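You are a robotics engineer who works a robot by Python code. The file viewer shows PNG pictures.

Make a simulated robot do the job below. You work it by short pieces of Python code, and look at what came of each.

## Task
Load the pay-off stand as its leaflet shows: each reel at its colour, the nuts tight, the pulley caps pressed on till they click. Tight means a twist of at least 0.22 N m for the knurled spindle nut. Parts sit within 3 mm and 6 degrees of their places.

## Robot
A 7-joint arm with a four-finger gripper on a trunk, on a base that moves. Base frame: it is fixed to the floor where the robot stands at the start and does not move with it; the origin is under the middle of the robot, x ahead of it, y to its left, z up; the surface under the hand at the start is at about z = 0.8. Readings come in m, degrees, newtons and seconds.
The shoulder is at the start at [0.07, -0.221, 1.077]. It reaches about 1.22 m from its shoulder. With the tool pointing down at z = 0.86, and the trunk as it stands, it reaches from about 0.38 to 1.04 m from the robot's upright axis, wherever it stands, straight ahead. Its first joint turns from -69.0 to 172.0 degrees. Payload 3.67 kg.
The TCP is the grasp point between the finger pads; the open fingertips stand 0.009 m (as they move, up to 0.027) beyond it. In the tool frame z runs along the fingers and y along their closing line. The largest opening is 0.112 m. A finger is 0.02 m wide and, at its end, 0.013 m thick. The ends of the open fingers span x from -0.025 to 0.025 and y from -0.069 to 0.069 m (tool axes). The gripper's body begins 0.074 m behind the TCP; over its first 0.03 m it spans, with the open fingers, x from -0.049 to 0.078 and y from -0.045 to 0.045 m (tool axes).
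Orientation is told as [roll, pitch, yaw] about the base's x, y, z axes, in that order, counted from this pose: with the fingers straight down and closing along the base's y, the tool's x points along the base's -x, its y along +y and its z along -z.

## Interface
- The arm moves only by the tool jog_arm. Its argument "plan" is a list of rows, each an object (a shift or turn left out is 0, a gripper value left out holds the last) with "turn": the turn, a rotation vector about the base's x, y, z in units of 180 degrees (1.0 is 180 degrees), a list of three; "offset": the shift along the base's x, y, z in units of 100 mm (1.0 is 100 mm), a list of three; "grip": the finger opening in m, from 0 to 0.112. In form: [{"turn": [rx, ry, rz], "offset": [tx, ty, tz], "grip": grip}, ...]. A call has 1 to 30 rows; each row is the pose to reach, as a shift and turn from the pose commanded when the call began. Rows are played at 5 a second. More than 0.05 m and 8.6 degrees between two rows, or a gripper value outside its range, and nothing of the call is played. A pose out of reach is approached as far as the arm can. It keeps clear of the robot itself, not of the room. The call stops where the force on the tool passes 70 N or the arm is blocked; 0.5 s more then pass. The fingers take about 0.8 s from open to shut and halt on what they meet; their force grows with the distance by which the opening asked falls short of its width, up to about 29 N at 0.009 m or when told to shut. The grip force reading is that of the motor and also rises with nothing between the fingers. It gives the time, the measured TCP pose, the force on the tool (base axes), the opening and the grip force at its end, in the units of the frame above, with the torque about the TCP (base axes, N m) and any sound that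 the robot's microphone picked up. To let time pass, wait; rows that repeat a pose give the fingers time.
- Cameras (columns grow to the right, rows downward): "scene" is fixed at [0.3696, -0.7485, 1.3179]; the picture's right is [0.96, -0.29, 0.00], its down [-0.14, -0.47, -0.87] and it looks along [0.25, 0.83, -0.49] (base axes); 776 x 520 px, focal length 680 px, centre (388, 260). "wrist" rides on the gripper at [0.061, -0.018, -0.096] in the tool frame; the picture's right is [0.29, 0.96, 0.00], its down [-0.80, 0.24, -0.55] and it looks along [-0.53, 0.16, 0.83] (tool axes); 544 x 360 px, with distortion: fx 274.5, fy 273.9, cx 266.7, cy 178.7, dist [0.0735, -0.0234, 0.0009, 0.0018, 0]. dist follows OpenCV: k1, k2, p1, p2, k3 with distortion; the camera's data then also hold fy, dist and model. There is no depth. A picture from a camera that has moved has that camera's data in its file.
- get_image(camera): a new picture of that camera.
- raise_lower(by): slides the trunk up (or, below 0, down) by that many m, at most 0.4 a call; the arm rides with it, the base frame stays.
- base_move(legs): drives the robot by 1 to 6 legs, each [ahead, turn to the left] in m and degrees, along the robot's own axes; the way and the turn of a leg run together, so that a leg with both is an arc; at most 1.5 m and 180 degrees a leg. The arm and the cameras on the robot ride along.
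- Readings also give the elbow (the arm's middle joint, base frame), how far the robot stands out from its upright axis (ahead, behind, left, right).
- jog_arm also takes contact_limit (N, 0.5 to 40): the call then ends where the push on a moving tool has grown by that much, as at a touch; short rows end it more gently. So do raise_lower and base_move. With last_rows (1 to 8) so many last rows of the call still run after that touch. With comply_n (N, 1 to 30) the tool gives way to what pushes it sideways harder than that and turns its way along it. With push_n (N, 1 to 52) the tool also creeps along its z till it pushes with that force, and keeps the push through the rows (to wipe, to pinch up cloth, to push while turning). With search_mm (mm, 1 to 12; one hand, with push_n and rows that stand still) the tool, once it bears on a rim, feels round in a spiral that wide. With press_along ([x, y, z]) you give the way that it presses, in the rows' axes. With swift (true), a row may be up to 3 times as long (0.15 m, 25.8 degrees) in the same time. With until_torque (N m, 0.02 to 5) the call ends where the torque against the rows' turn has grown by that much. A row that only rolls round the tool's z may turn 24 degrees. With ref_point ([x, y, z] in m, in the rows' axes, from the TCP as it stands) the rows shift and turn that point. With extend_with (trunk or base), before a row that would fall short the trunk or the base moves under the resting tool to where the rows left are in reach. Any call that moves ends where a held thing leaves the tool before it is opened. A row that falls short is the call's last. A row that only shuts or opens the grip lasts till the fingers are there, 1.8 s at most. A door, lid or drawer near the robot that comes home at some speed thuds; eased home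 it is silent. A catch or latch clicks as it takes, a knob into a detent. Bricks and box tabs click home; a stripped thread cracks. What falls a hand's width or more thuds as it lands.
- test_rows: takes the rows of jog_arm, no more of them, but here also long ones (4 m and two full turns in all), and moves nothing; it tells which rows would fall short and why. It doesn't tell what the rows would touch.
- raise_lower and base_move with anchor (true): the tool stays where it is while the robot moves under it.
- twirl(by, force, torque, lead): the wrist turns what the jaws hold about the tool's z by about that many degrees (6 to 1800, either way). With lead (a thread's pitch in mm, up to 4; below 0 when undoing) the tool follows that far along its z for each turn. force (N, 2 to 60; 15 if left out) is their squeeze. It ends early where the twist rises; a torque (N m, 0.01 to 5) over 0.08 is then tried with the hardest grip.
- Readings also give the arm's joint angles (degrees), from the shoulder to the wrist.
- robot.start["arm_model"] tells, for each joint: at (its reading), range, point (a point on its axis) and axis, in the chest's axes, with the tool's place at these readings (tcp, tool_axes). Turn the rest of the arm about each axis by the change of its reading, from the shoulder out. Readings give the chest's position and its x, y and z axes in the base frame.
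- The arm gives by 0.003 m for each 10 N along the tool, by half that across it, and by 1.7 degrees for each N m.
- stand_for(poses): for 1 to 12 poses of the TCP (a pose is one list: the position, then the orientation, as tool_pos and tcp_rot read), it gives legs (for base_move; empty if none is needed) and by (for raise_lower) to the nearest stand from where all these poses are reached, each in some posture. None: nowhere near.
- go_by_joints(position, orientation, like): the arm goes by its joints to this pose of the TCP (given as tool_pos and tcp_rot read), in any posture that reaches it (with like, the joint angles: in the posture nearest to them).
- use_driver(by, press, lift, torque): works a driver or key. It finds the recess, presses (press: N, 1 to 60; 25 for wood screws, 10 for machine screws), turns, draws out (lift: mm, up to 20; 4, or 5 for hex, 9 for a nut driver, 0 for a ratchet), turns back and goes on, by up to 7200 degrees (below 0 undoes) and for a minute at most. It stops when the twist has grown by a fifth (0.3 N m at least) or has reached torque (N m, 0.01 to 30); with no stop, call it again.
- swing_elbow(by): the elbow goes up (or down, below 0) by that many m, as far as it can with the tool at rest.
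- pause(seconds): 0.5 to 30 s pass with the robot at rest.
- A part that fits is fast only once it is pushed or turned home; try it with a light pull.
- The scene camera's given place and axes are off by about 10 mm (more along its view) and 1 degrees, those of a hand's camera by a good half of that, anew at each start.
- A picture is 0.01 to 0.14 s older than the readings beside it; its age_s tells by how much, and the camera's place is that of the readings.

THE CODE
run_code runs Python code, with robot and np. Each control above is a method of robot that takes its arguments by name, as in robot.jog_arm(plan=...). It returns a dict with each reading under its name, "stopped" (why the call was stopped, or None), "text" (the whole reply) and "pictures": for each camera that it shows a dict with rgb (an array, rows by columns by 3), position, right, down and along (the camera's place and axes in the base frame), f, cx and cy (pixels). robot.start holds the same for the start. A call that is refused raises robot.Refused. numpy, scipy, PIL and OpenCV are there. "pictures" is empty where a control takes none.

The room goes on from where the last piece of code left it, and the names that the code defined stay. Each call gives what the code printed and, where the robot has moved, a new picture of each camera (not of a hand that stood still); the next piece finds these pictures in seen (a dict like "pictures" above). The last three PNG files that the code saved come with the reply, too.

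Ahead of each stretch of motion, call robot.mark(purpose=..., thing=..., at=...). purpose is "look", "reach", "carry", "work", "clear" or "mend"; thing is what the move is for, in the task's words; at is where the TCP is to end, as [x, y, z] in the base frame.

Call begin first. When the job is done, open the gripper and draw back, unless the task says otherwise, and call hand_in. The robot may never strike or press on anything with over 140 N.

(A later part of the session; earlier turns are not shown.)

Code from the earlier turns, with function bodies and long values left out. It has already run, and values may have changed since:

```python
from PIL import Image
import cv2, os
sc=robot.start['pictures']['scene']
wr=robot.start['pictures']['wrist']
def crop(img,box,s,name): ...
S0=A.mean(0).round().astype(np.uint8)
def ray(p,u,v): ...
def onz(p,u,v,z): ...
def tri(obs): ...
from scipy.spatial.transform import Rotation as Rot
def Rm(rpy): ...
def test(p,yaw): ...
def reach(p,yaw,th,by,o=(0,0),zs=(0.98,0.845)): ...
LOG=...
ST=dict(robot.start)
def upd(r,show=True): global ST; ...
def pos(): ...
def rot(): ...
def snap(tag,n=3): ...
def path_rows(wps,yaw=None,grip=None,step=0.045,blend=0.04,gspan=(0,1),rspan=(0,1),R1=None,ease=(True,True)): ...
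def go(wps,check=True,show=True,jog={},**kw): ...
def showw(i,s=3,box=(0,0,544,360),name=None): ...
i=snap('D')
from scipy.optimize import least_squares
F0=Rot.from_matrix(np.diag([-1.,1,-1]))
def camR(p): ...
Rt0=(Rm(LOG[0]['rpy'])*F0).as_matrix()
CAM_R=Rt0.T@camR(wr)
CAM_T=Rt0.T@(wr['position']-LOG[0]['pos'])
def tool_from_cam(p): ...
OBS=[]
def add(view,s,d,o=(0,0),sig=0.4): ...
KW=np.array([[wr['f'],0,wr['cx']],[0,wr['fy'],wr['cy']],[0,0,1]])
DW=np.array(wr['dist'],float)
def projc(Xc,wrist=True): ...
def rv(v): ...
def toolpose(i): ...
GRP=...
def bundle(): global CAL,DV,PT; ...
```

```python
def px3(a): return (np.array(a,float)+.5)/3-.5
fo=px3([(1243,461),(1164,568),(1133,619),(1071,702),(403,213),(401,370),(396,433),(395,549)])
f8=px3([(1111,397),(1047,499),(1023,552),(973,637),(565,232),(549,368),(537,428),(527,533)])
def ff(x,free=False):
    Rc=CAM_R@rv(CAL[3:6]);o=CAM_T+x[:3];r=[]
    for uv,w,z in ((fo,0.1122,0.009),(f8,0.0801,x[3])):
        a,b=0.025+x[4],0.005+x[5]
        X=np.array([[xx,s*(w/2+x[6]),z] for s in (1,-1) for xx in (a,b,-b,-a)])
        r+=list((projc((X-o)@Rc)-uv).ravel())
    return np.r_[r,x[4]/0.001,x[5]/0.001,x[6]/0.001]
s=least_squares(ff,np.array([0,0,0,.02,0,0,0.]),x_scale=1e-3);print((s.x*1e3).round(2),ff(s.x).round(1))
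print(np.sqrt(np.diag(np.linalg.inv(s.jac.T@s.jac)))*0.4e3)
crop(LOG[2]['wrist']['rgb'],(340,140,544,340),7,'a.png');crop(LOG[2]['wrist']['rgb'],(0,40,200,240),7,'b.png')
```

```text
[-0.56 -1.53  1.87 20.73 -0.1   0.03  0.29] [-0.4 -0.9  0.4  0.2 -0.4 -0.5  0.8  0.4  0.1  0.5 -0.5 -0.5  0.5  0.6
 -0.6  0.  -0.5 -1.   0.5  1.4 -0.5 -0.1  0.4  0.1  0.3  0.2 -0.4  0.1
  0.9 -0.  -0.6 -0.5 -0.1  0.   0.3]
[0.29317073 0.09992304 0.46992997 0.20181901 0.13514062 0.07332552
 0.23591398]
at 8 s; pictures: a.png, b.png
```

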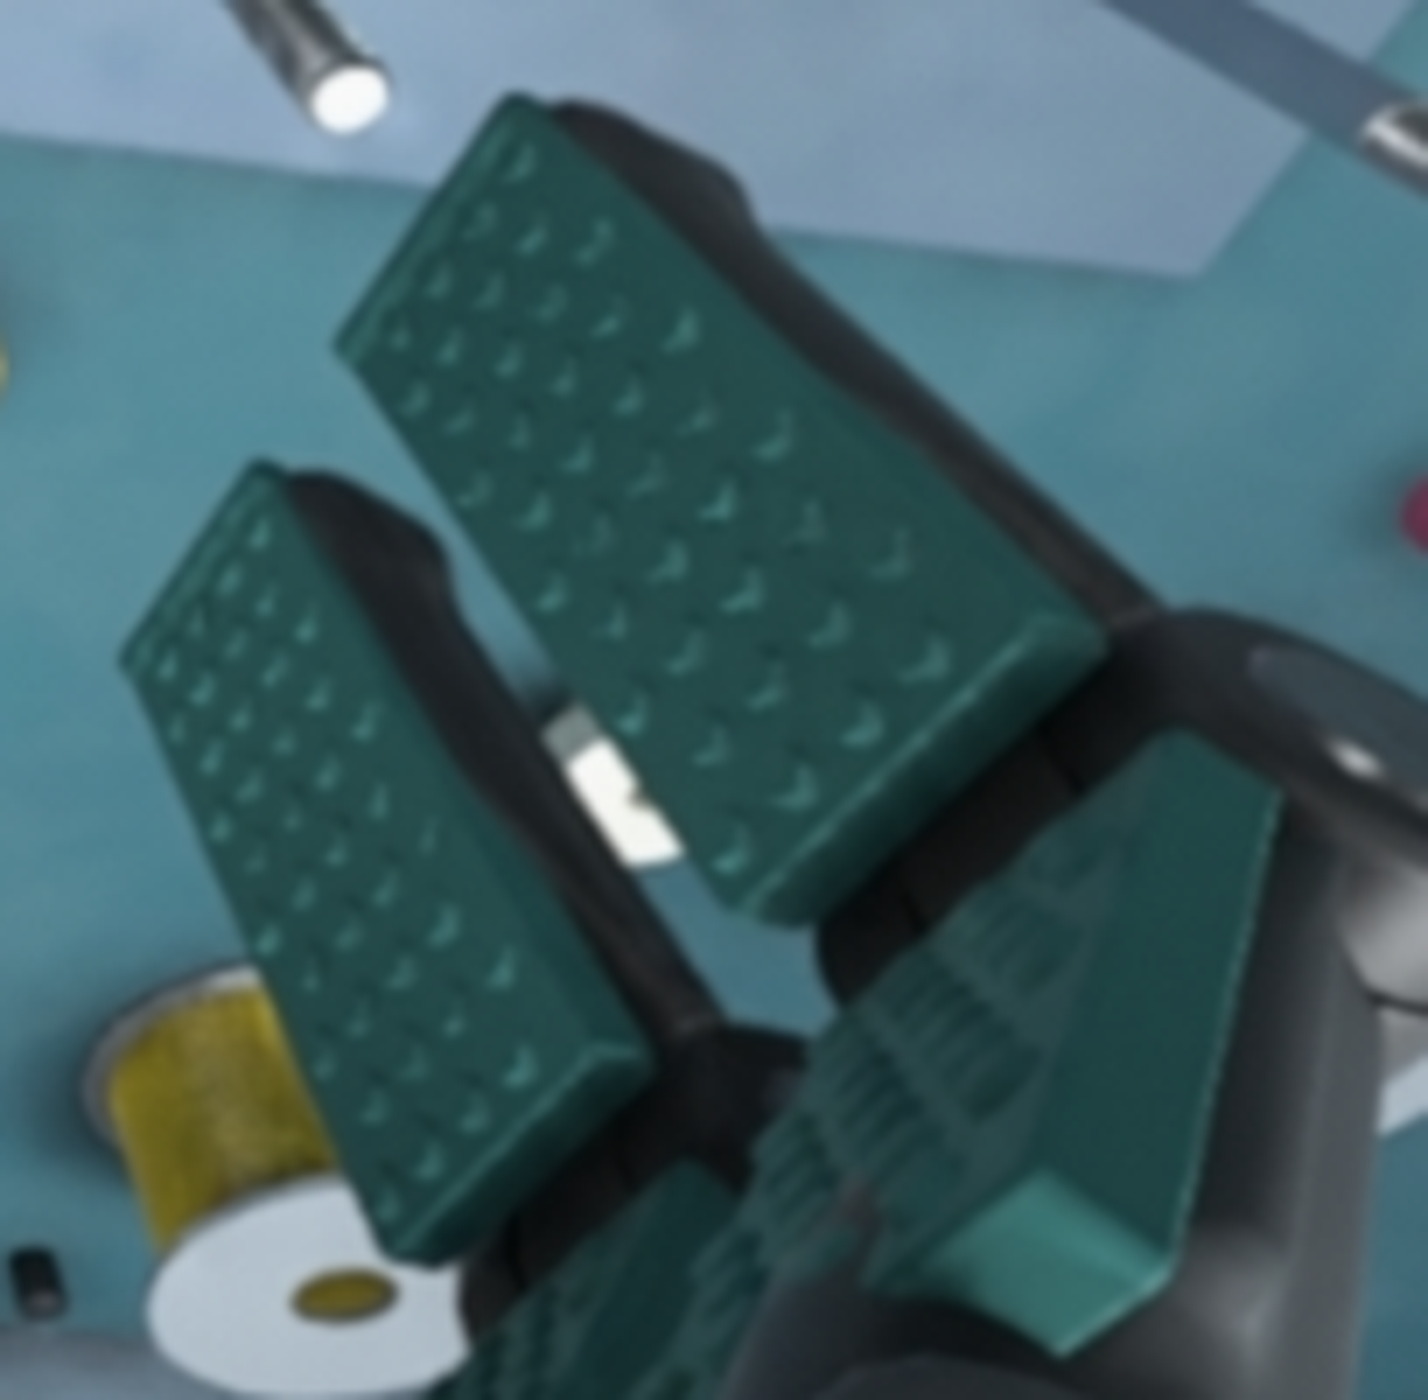

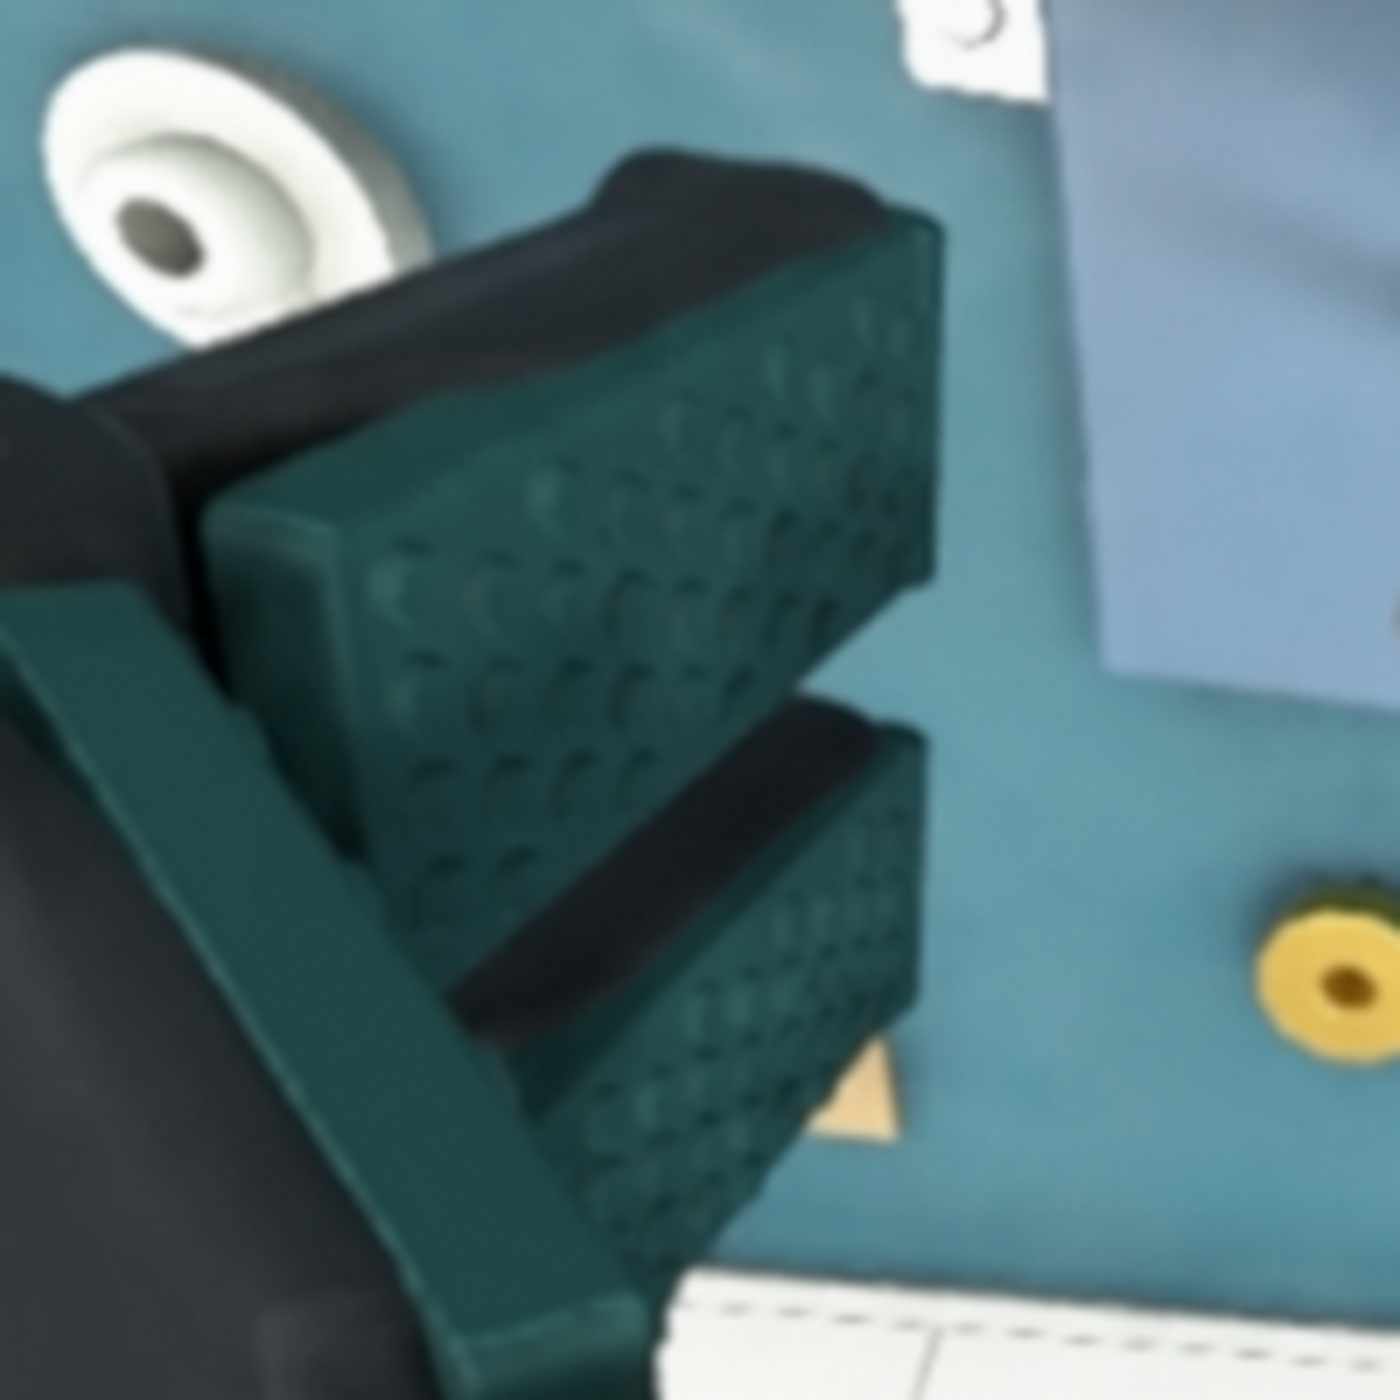

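```python
from scipy.ndimage import map_coordinates, gaussian_filter1d
import inspect
TPRI=np.array([-0.00056,-0.00153,0.00187])
def bundle(verbose=True,show=None):
    global CAL,PT,DV
    nm=sorted({o[1] for o in OBS});vs=sorted({o[0] for o in OBS if o[0]!='s'})
    TP={v:toolpose(v) for v in vs}
    x0=np.zeros(12+6*len(vs)+3*len(nm));k0=12+6*len(vs);x0[:12]=CAL
    for j,n in enumerate(nm):
        ob=[(sc if o[0]=='s' else LOG[o[0]]['wrist'],o[2],o[3]) for o in OBS if o[1]==n]
        x0[k0+3*j:k0+3*j+3]=PT[n] if n in PT else (tri(ob)[0] if len(ob)>1 else onz(*ob[0],0.84))
    Rs=camR(sc);ni={n:j for j,n in enumerate(nm)}
    byv={v:[o for o in OBS if o[0]==v] for v in vs+['s']}
    arr={v:(np.array([ni[o[1]] for o in ob]),np.array([o[2:4] for o in ob]),np.array([o[4] for o in ob])[:,None]) for v,ob in byv.items()}
    def f(x,rep=False):
        X=x[k0:].reshape(-1,3);C={'s':(sc['position']+x[6:9],Rs@rv(x[9:12]))};Rc=CAM_R@rv(x[3:6])
        D=x[12:k0].reshape(-1,6);RR=Rot.from_rotvec(D[:,3:]).as_matrix()
        for j,v in enumerate(vs):
            t,R=TP[v];R=RR[j]@R;C[v]=(t+D[j,:3]+R@(CAM_T+x[:3]),R@Rc)
        r=[]
        for v,(ix,uv,sg) in arr.items():
            o,R=C[v];e=projc((X[ix]-o)@R,v!='s')-uv;r.append((e/sg).ravel())
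            if rep:
                for k in range(len(ix)):
                    if np.linalg.norm(e[k])>2.2*sg[k]: print('  res',v,nm[ix[k]],e[k].round(2))
        r+=[(x[:3]-TPRI)/0.0005,x[3:6]/0.008,x[6:9]/0.012,x[9:12]/0.017,(D[:,:3]/0.0005).ravel(),(D[:,3:]/0.002).ravel()]
        for g in GRP.values():
            z=np.array([X[ni[n],2] for n in g if n in ni])
            if len(z)>1: r.append((z-z.mean())/0.0002)
        return np.concatenate(r)
    s=least_squares(f,x0,loss='soft_l1',x_scale=0.001);x=s.x;f(x,verbose)
    CAL=x[:12];PT.update({n:x[k0+3*j:k0+3*j+3] for j,n in enumerate(nm)});DV={v:x[12+6*j:18+6*j] for j,v in enumerate(vs)}
    if verbose:
        print('wrist',(x[:3]*1e3).round(1),np.degrees(x[3:6]).round(2),'scene',(x[6:9]*1e3).round(1),np.degrees(x[9:12]).round(2))
        for n in (nm if show is None else show): print(n,PT[n].round(4))
bundle()
def tpose(i):
    t,R=toolpose(i)
    if i in DV: t=t+DV[i][:3];R=rv(DV[i][3:])@R
    return t,R
def cam(i,which='wrist'):
    if which=='scene': return sc['position']+CAL[6:9],camR(sc)@rv(CAL[9:12])
    t,R=tpose(i);return t+R@(CAM_T+CAL[:3]),R@CAM_R@rv(CAL[3:6])
def proj(i,X,which='wrist'):
    o,R=cam(i,which);return projc((np.atleast_2d(X)-o)@R,which=='wrist')
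def back(i,uv,z,which='wrist'):
    o,R=cam(i,which);uv=np.atleast_2d(np.array(uv,float))
    xy=cv2.undistortPointsIter(uv[:,None,:],KW,DW,None,None,(3,30,1e-9))[:,0] if which=='wrist' else (uv-[sc['cx'],sc['cy']])/sc['f']
    d=np.c_[xy,np.ones(len(xy))]@R.T;return o+d*((z-o[2])/d[:,2])[:,None]
def edges(i,C,r,ang,rng=2.5,which='wrist'):
    img=LOG[i][which]['rgb'].astype(float);e=np.c_[np.cos(ang),np.sin(ang),0*ang]
    uv=proj(i,C+r*e,which);tg=proj(i,C+r*np.c_[np.cos(ang+.01),np.sin(ang+.01),0*ang],which)-uv
    nr=np.c_[tg[:,1],-tg[:,0]];nr/=np.linalg.norm(nr,axis=1)[:,None]
    ss=np.arange(-rng-1.5,rng+1.51,0.1);Pp=uv[:,None]+nr[:,None]*ss[None,:,None]
    pr=np.stack([map_coordinates(img[...,c],[Pp[...,1],Pp[...,0]],order=3,mode='nearest') for c in range(3)],-1)
    g=np.linalg.norm(gaussian_filter1d(pr,4,axis=1,order=1),axis=2)*10;g[:,np.abs(ss)>rng]=0
    k=g.argmax(1);ok=(np.abs(ss[k])<rng-0.15)&(g.max(1)>3)&(uv[:,0]>2)&(uv[:,1]>2)&(uv[:,0]<img.shape[1]-3)&(uv[:,1]<img.shape[0]-3)
    return (uv+nr*ss[k][:,None])[ok]
def circ(i,C,r,arc=(0,360),free='xyr',rng=2.5,which='wrist',it=3,pr=True):
    C=np.array(C,float);ang=np.radians(np.linspace(arc[0],arc[1],72,endpoint=False))
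    for k in range(it):
        E=edges(i,C,r,ang,rng if k==0 else min(rng,1.5),which)
        o,_=cam(i,which);scl=(KW[0,0] if which=='wrist' else sc['f'])/np.linalg.norm(C-o)
        def f(x):
            z=x[2] if 'z' in free else C[2];rr=x[2] if 'r' in free else r
            return np.r_[(np.linalg.norm(back(i,E,z,which)[:,:2]-x[:2],axis=1)-rr)*scl,(x[2]-x0[2])*1e-3]
        x0=np.array([C[0],C[1],C[2] if 'z' in free else r])
        s=least_squares(f,x0,loss='cauchy',f_scale=0.25,x_scale=1e-3);C[:2]=s.x[:2]
        if 'z' in free: C[2]=s.x[2]
        if 'r' in free: r=s.x[2]
    res=np.abs(s.fun[:-1])
    if pr: print('  view',i,'C',C.round(4),'dia',round(2e3*r,2),'inl',int((res<0.4).sum()),'med',np.median(res).round(2))
    return C,r
for n,i,r in [('d1',4,.03),('d1',3,.03),('d1',4,.0054),('spB',3,.0048),('spR',2,.0048),('spY',1,.0048),('n2',4,.017),('n2',4,.005),('n2',3,.017),('c1',3,.0055),('u1',0,.022),('u1',0,.0055),('pk2',2,.017),('pk2',2,.003),('rb',0,.045),('rb',0,.011),('ry',0,.045)]:
    print(n,end='');circ(i,PT[n],r)
def tipz(w): return 0.027-(0.06-np.sqrt(0.06**2-(w/2-0.0132)**2))
print(tipz(.1122),tipz(.08),tipz(.06))
```

```text
res s spY [-0.06 -0.97]
  res s BL [0.93 0.06]
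wrist [-0.6 -1.5  1.9] [-0.05  0.37 -0.05] scene [ 2.  -2.4 -0.5] [-0.93 -0.16  0.48]
BL [0.3614 0.4214 0.8097]
BR [0.5926 0.0381 0.8096]
FL [0.1936 0.3181 0.8097]
FR [ 0.424  -0.0645  0.8097]
c1 [ 0.6087 -0.0929  0.8214]
c2 [ 0.6241 -0.2601  0.8214]
c3 [0.6552 0.338  0.8215]
cap1 [ 0.4726 -0.1272  0.8118]
cap2 [0.3199 0.6171 0.8118]
cap3 [0.7295 0.5209 0.8117]
cd1 [0.6509 0.0129 0.8024]
cd2 [0.7188 0.0541 0.8024]
d1 [7.002e-01 2.000e-04 8.176e-01]
d2 [ 0.7519 -0.0687  0.8176]
d3 [ 0.7921 -0.1451  0.8176]
lf1 [0.6429 0.2613 0.8035]
lf2 [ 0.8602 -0.0998  0.8035]
lfb [0.8048 0.3588 0.8035]
n1 [ 0.6888 -0.1408  0.8153]
n2 [0.6201 0.1027 0.8152]
n3 [0.523  0.2552 0.8152]
pB [0.4189 0.0192 0.8623]
pR [0.3415 0.1479 0.8623]
pY [0.264  0.2758 0.8623]
pk1 [ 0.9467 -0.0975  0.8109]
pk2 [0.5642 0.1873 0.8109]
pk3 [0.35   0.5309 0.8109]
rb [0.4531 0.5607 0.8591]
rr [0.207  0.5334 0.8591]
ry [0.6308 0.4983 0.8591]
spB [0.5002 0.069  0.914 ]
spR [0.4228 0.1976 0.914 ]
spY [0.3455 0.3256 0.9139]
tabR [ 0.5151 -0.0242  0.8035]
u1 [0.4983 0.4551 0.8214]
u2 [0.6292 0.6437 0.8214]
u3 [0.7709 0.404  0.8214]
d1  view 4 C [ 7.000e-01 -2.000e-04  8.176e-01] dia 60.4 inl 55 med 0.17
d1  view 3 C [7.005e-01 3.000e-04 8.176e-01] dia 59.54 inl 56 med 0.11
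d1  view 4 C [7.002e-01 2.000e-04 8.176e-01] dia 11.42 inl 72 med 0.08
spB  view 3 C [0.5002 0.0692 0.914 ] dia 8.23 inl 72 med 0.07
spR  view 2 C [0.423  0.1981 0.914 ] dia 8.2 inl 72 med 0.12
spY  view 1 C [0.3459 0.3259 0.9139] dia 8.27 inl 72 med 0.09
n2  view 4 C [0.6203 0.1026 0.8152] dia 32.78 inl 67 med 0.17
n2  view 4 C [0.6203 0.1028 0.8152] dia 10.48 inl 72 med 0.09
n2  view 3 C [0.6207 0.1025 0.8152] dia 33.13 inl 72 med 0.11
c1  view 3 C [ 0.6092 -0.0927  0.8214] dia 10.51 inl 72 med 0.07
u1  view 0 C [0.4984 0.4552 0.8214] dia 44.84 inl 69 med 0.1
u1  view 0 C [0.4986 0.4551 0.8214] dia 9.83 inl 72 med 0.01
pk2  view 2 C [0.5647 0.1874 0.8109] dia 32.43 inl 72 med 0.0
pk2  view 2 C [0.5645 0.1874 0.8109] dia 5.16 inl 72 med 0.03
rb  view 0 C [0.4532 0.5608 0.8591] dia 90.63 inl 71 med 0.1
rb  view 0 C [0.4532 0.5609 0.8591] dia 23.82 inl 72 med 0.09
ry  view 0 C [0.6315 0.4982 0.8591] dia 90.83 inl 70 med 0.1
0.008947467146420186 0.020682026787370838 0.0246
at 8 s; pictures: none, as the robot has not moved
```

```python
CMD=dict(p=np.array([0.6890,-0.0025,0.9099]),R=Rm([-0.12,0.03,30.2]))
def path_rows(wps,yaw=None,grip=None,step=0.045,blend=0.04,gspan=(0,1),rspan=(0,1),R1=None,ease=(True,True)):
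    p0=CMD['p'];R0=CMD['R']
    pts=[p0]+[np.array(w,float) for w in wps]
    dense=[pts[0]]
    for i in range(1,len(pts)-1):
        a,b,c=pts[i-1],pts[i],pts[i+1]
        la,lc=np.linalg.norm(b-a),np.linalg.norm(c-b)
        r=min(blend,la*(0.5 if i>1 else 0.7),lc*(0.5 if i<len(pts)-2 else 0.7))
        A=b+(a-b)/max(la,1e-9)*r;C=b+(c-b)/max(lc,1e-9)*r
        for t in np.linspace(0,1,12): dense.append((1-t)**2*A+2*t*(1-t)*b+t*t*C)
    dense.append(pts[-1]);dense=np.array(dense)
    s=np.r_[0,np.cumsum(np.linalg.norm(np.diff(dense,axis=0),axis=1))];L=s[-1]
    if R1 is None: R1=R0 if yaw is None else Rm([0,0,yaw])
    rvv=(R1*R0.inv()).as_rotvec(degrees=True)
    for n in range(1,31):
        v=np.ones(n)
        if ease[0]: v=np.minimum(v,np.r_[0.4,0.75,np.ones(40)][:n])
        if ease[1]: v=np.minimum(v,np.r_[0.3,0.65,np.ones(40)][:n][::-1])
        u=np.cumsum(v)/v.sum()
        ur=np.clip((u-rspan[0])/(rspan[1]-rspan[0]),0,1)
        if L/v.sum()<=step and np.max(np.diff(np.r_[0,ur]))*np.linalg.norm(rvv)<=8.0: break
    rows=[]
    for k in range(n):
        p=np.array([np.interp(u[k]*L,s,dense[:,j]) for j in range(3)]) if L>1e-9 else p0
        row=dict(offset=[float(x) for x in (p-p0)*10],turn=[float(x) for x in rvv*ur[k]/180])
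        if grip is not None and u[k]>=gspan[0]: row['grip']=float(grip)
        rows.append(row)
    return rows
def play(rows,check=True,show=True,**jog):
    if check:
        t=robot.test_rows(plan=rows)['text']
        if not t.startswith('every'): print('NOT MOVED:',t);raise RuntimeError('reach')
    r=upd(robot.jog_arm(plan=rows,**jog),show)
    tgt=CMD['p']+np.array(rows[-1].get('offset',[0,0,0]))/10
    if not r['stopped']:
        CMD['p']=tgt;CMD['R']=Rot.from_rotvec(np.array(rows[-1].get('turn',[0,0,0]))*180,degrees=True)*CMD['R']
    else:
        vert=all(np.abs(np.array(x.get('offset',[0,0,0]))[:2]).max()<1e-6 for x in rows)
        est=pos()-np.array(r['force'])*[0.00015,0.00015,0.0003]
        if vert: CMD['p']=np.array([*CMD['p'][:2],est[2]])
        else: CMD['p']=est;CMD['R']=rot()
    if show: print('   read-cmd mm',((pos()-CMD['p'])*1e3).round(1))
    return r
def go(wps,check=True,show=True,jog={},**kw): return play(path_rows(wps,**kw),check,show,**jog)
def grip(w,show=True): return play([dict(grip=float(w))],False,show)
_snap=snap
def snap(tag,n=3):
    i=_snap(tag,n);LOG[i]['cmd']=(CMD['p'].copy(),CMD['R']);LOG[i]['force']=ST['force'];return i
def tback(uv,z):
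    xy=cv2.undistortPointsIter(np.atleast_2d(np.array(uv,float))[:,None,:],KW,DW,None,None,(3,30,1e-9))[:,0]
    o=CAM_T+CAL[:3];d=np.c_[xy,np.ones(len(xy))]@(CAM_R@rv(CAL[3:6])).T;return o+d*((z-o[2])/d[:,2])[:,None]
def intool(i,C):
    t,R=tpose(i);return R.T@(C-t)
d1=np.array([0.7001,0.0,0.8176])
robot.mark(purpose='reach',thing='brown disc',at=[0.7001,0.0,0.8362])
go([[d1[0],d1[1],0.865],[d1[0],d1[1],0.8362]],yaw=30,grip=0.072,step=0.025)
i=snap('d1 pre');C,r=circ(i,d1,0.0057);print(intool(i,C)*1e3);C,r=circ(i,d1,0.030);print(intool(i,C)*1e3);showw(i)
```

```text
t 9.4 pos [0.6997, -0.0001, 0.8354] rot [-0.1, 0.0, 30.1] F [0.1, -0.3, 0.5] T [0.02, -0.02, 0.0] w 0.0721 ff 0.1  
   > joints allow a turn about the tool's z of: [310.0, -30.0]
   read-cmd mm [-0.4 -0.1 -0.8]
  view 5 C [7.003e-01 5.000e-04 8.176e-01] dia 11.2 inl 61 med 0.11
[-0.05207239  0.03035509 18.34349524]
  view 5 C [7.003e-01 5.000e-04 8.176e-01] dia 59.27 inl 57 med 0.16
[-0.0669286   0.04478641 18.3434366 ]
at 9 s; pictures: scene, wrist, w5.png
```

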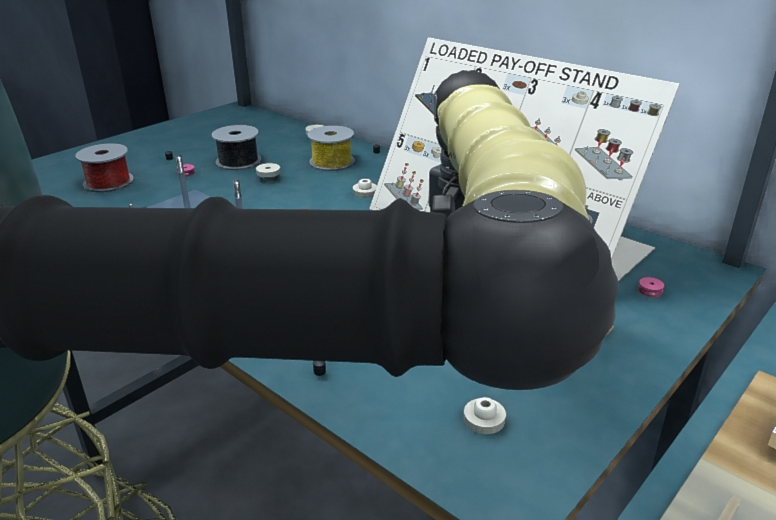

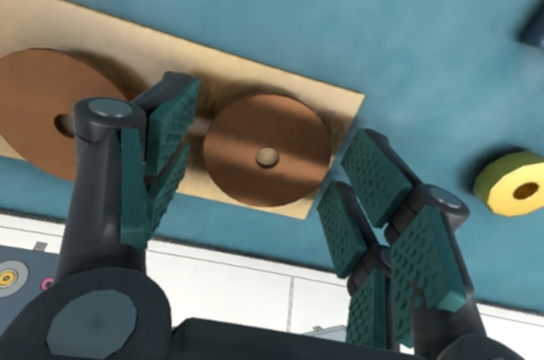

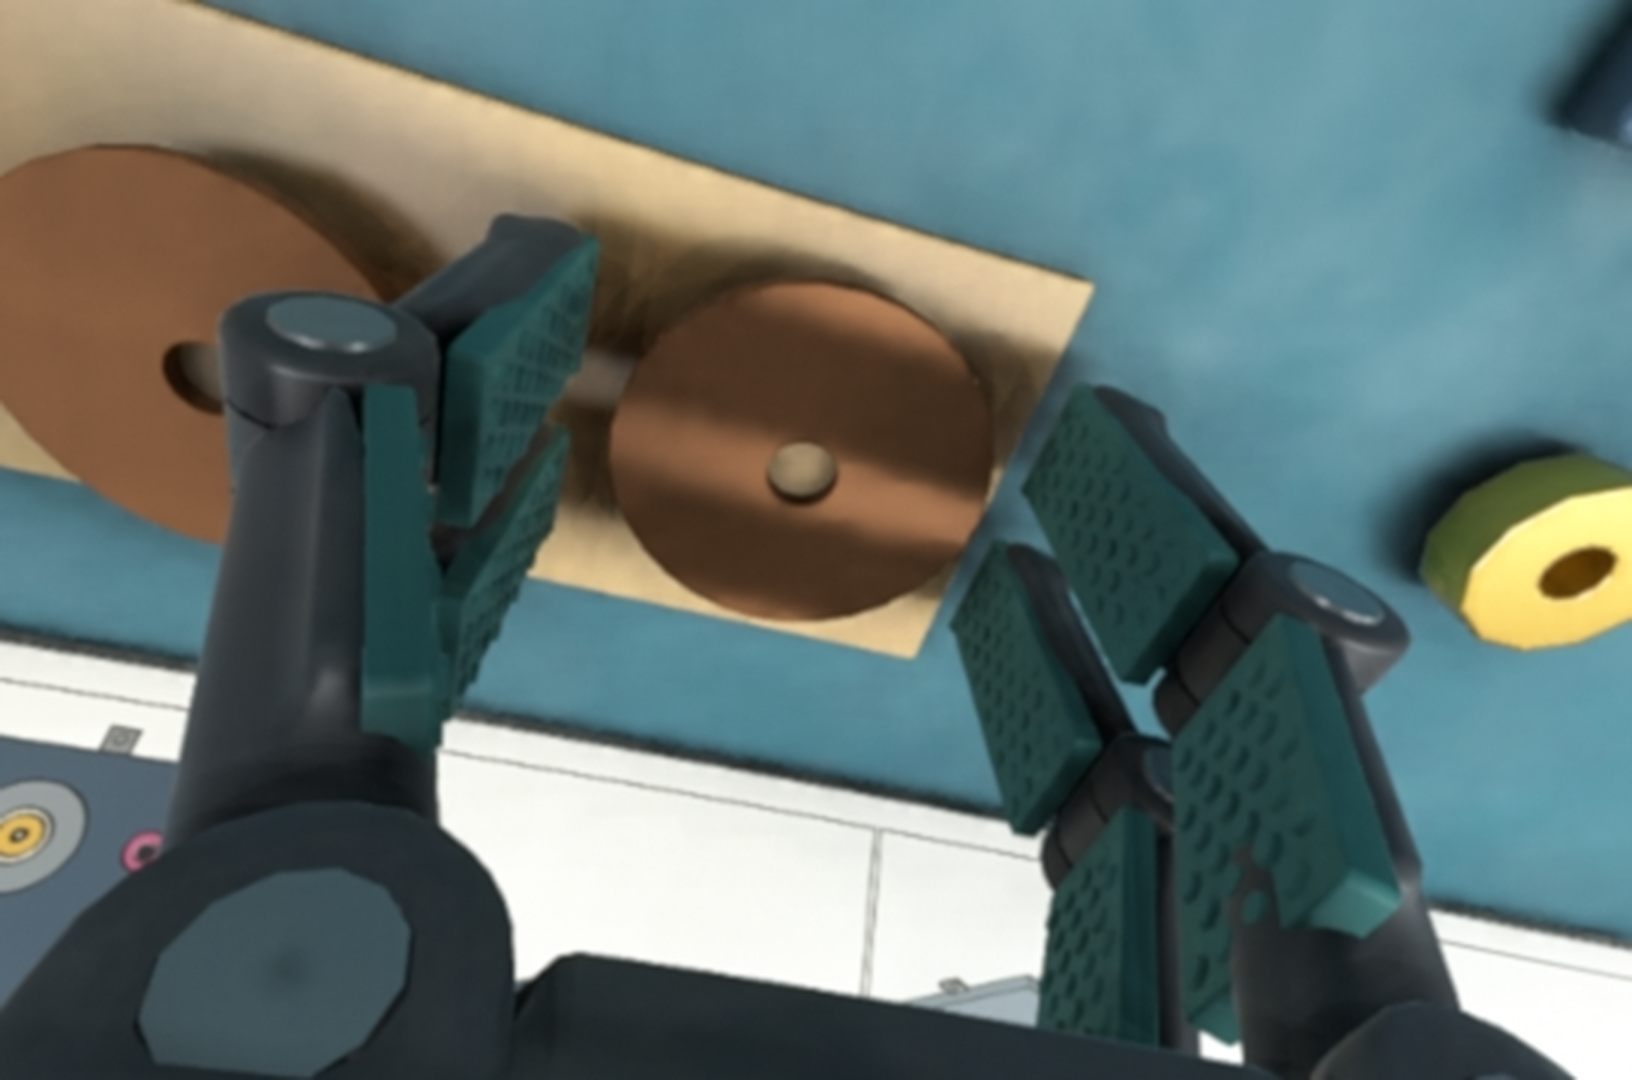

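```python
add(5,3,dict(d1=(802,472),cd1=(1094,283),cd2=(914,660),n2=(1578,573)))
bundle(show=['d1','cd1','n2','spY','spR','spB','BR'])
print(DV[5]*1e3, intool(5,PT['d1'])*1e3)
def fingerfit(uv3,w):
    uv=px3(uv3);Rc=CAM_R@rv(CAL[3:6]);o=CAM_T+CAL[:3]
    f=lambda x:(projc((np.array([[xx,s*(w/2+x[1]),x[0]] for s in (1,-1) for xx in (.025,.005,-.005,-.025)])-o)@Rc)-uv).ravel()
    s=least_squares(f,[.02,0],x_scale=1e-3);print('tip z, dy',s.x*1e3,'model',tipz(w)*1e3,np.abs(s.fun).max())
fingerfit([(1084,385),(1021,487),(999,540),(949,624),(600,240),(583,369),(570,428),(558,530)],0.0721)
crop(S0,(430,250,610,350),8,'a.png')
```

```text
res s spY [-0.07 -0.95]
  res s BR [-0.31 -0.84]
  res s BL [0.9  0.06]
wrist [-0.6 -1.5  1.9] [-0.06  0.4  -0.06] scene [ 2.2 -2.3 -0.8] [-0.91 -0.18  0.49]
d1 [7.000e-01 2.000e-04 8.176e-01]
cd1 [0.6507 0.0127 0.8027]
n2 [0.6203 0.1031 0.815 ]
spY [0.3454 0.3257 0.9139]
spR [0.4228 0.1978 0.914 ]
spB [0.5002 0.0691 0.914 ]
BR [0.5925 0.0382 0.8097]
[-0.01722966 -0.06163807  0.08381861 -0.22421228  0.28563682  1.34906498] [ 0.33713321  0.03730612 18.44278822]
tip z, dy [22.87006602  0.08335534] model 22.478622008842287 1.6678079021143901
at 9 s; pictures: a.png
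```

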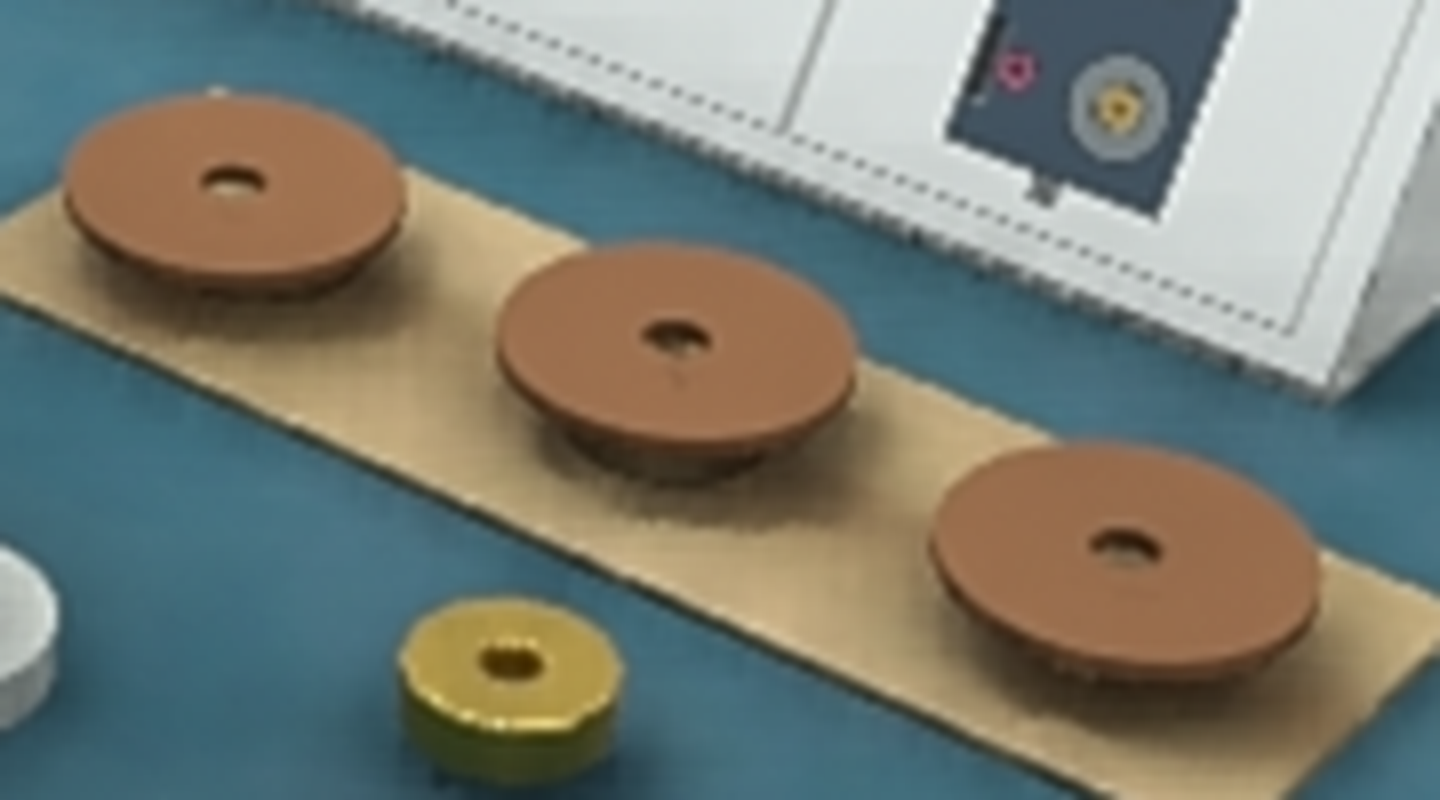

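```python
grip(0.046)
i=snap('d1 held');C,r=circ(i,PT['d1'],0.0057);print(intool(i,C)*1e3);C,r=circ(i,PT['d1'],0.030);print(intool(i,C)*1e3);showw(i)
assert 0.054<ST['gripper_width']<0.062
sY=PT['spY']
robot.mark(purpose='carry',thing='brown disc',at=[sY[0],sY[1],0.842])
p=CMD['p']
go([[p[0],p[1],0.90],[0.60,0.12,0.975],[sY[0]+0.028,sY[1]-0.046,0.965]],blend=0.06)
i=snap('d1 near Y');showw(i)
print(ST['joint angles'])
```

```text
t 10.2 pos [0.6999, -0.0004, 0.8353] rot [0.0, 0.0, 30.1] F [-0.7, -0.1, 0.7] T [0.0, -0.02, 0.01] w 0.0568 ff 27.2  
   > mean force: [-0.43, -0.17, 0.08]
   > joints allow a turn about the tool's z of: [310.0, -30.0]
   read-cmd mm [-0.2 -0.4 -0.9]
  view 6 C [7.007e-01 1.000e-04 8.176e-01] dia 11.2 inl 56 med 0.1
[-0.14265679 -0.22520792 18.26563534]
  view 6 C [ 7.008e-01 -1.000e-04  8.176e-01] dia 59.34 inl 40 med 0.27
[-0.1097134  -0.42831488 18.26602692]
t 13.4 pos [0.3719, 0.2785, 0.9639] rot [-0.2, 0.0, 29.9] F [-0.5, 0.3, 0.1] T [-0.01, -0.02, -0.01] w 0.0568 ff 27.5  
   > joints allow a turn about the tool's z of: [300.0, -80.0]
   read-cmd mm [-1.5 -1.2 -1.1]
[105.4, -2.9, 92.9, 115.6, 104.7, 85.4, -91.7]
at 13 s; pictures: scene, wrist, w6.png, w7.png
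```

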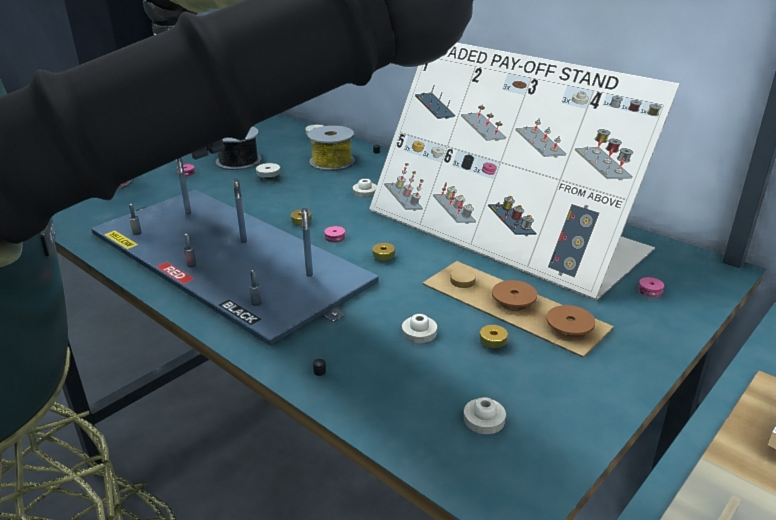

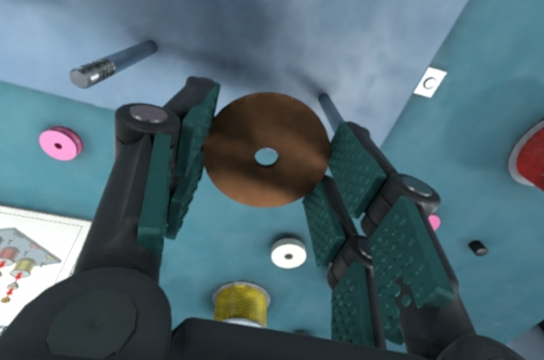

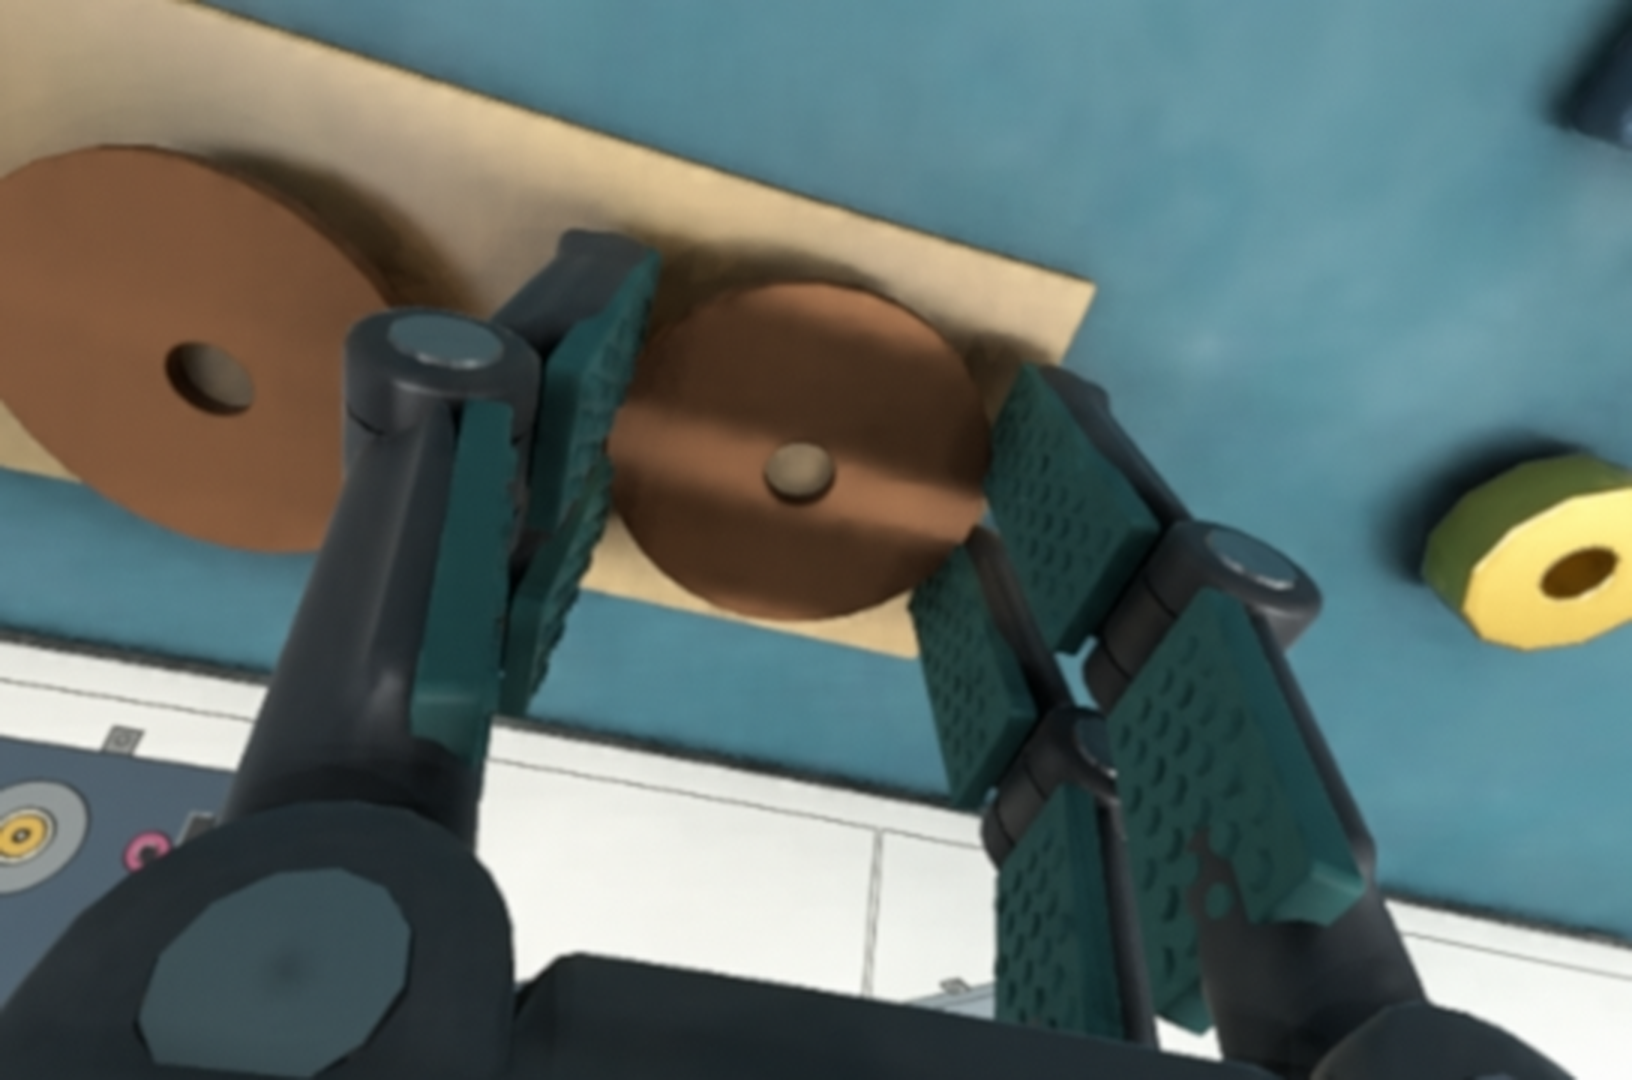

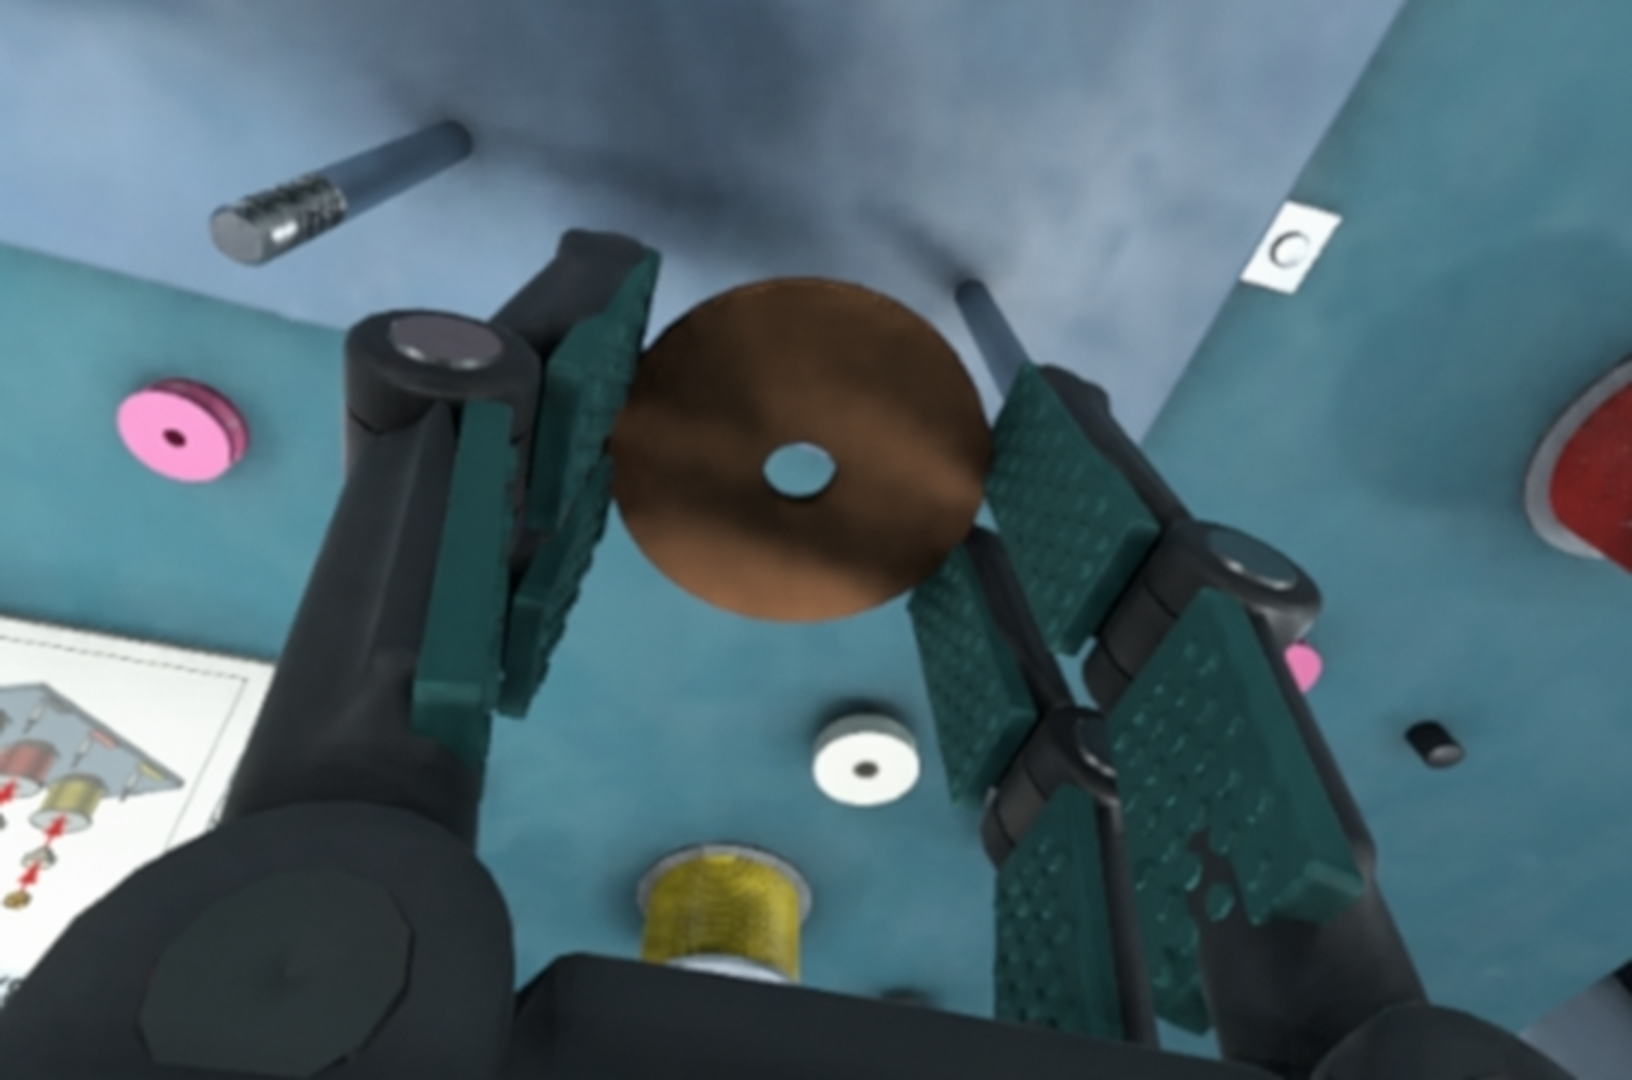

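```python
add(7,3,dict(spR=(238,236),pk2=(174,438),u1=(866,769),cap2=(1445,753),tabL=(1290,249)))
add(1,3,dict(tabL=(1176,40)))
add(6,3,dict(d2=(210,377),cd1=(1096,283),n2=(1580,573)))
bundle(show=['d2','spY','spR','spB','BR','u1'])
def report(i):
    t,R=tpose(i);L=LOG[i]
    print(i,'vis-cmd',((t-L['cmd'][0])*1e3).round(2),'read-cmd',((L['pos']-L['cmd'][0])*1e3).round(2),'cam-cmd',((tool_from_cam(L['wrist'])[0]-L['cmd'][0])*1e3).round(2),'rot',(Rot.from_matrix(R)*F0.inv()).as_euler('xyz',degrees=True).round(2))
for k in (5,6,7): report(k)
def held(i,z,r,**kw):
    t,R=tpose(i);C,rr=circ(i,t+R@[0,0,z],r,pr=False,**kw);q=intool(i,C);print('held',(q*1e3).round(2),'dia',round(rr*2e3,2));return q
q=held(7,0.0184,0.03);q=held(7,0.0184,0.0057)
def overlay(i,pts,box,s,name='ov.png',which='wrist'):
    im=np.array(Image.fromarray(LOG[i][which]['rgb']).crop(box).resize(((box[2]-box[0])*s,(box[3]-box[1])*s),Image.BICUBIC))
    for u,v in proj(i,pts,which): cv2.circle(im,(int(round((u+.5-box[0])*s-.5)),int(round((v+.5-box[1])*s-.5))),1,(255,0,0),-1)
    Image.fromarray(im).save(name)
def ring(C,r,n=24): a=np.linspace(0,2*np.pi,n,endpoint=False);return np.array(C)+r*np.c_[np.cos(a),np.sin(a),0*a]
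overlay(7,np.vstack([ring([*PT[n][:2],z],0.005) for n in ('spY','spR') for z in (0.8097,0.84,0.87,0.913)]),(50,20,380,150),5)
```

```text
res s spY [-0.1  -0.97]
  res s BR [-0.29 -0.87]
  res s BL [0.9  0.09]
wrist [-0.7 -1.6  1.9] [-0.03  0.42 -0.09] scene [ 2.8 -2.2 -0.9] [-0.93 -0.21  0.49]
d2 [ 0.7516 -0.0684  0.8172]
spY [0.3454 0.3253 0.914 ]
spR [0.4227 0.1973 0.9141]
spB [0.5003 0.069  0.914 ]
BR [0.5926 0.0381 0.8097]
u1 [0.4981 0.455  0.8213]
5 vis-cmd [ 0.17  0.41 -0.18] read-cmd [-0.4 -0.1 -0.8] cam-cmd [0.8  1.11 0.29] rot [-0.16  0.09 30.13]
6 vis-cmd [ 0.4   0.22 -0.19] read-cmd [-0.2 -0.4 -0.9] cam-cmd [0.99 0.86 0.2 ] rot [-0.13  0.06 30.15]
7 vis-cmd [-0.41  0.85 -0.67] read-cmd [-1.54 -1.19 -1.1 ] cam-cmd [ 0.63  0.69 -0.14] rot [-0.21  0.07 30.03]
held [ 0.03 -0.71 18.4 ] dia 59.99
held [-0.13 -0.26 18.4 ] dia 11.13
at 13 s; pictures: ov.png
```

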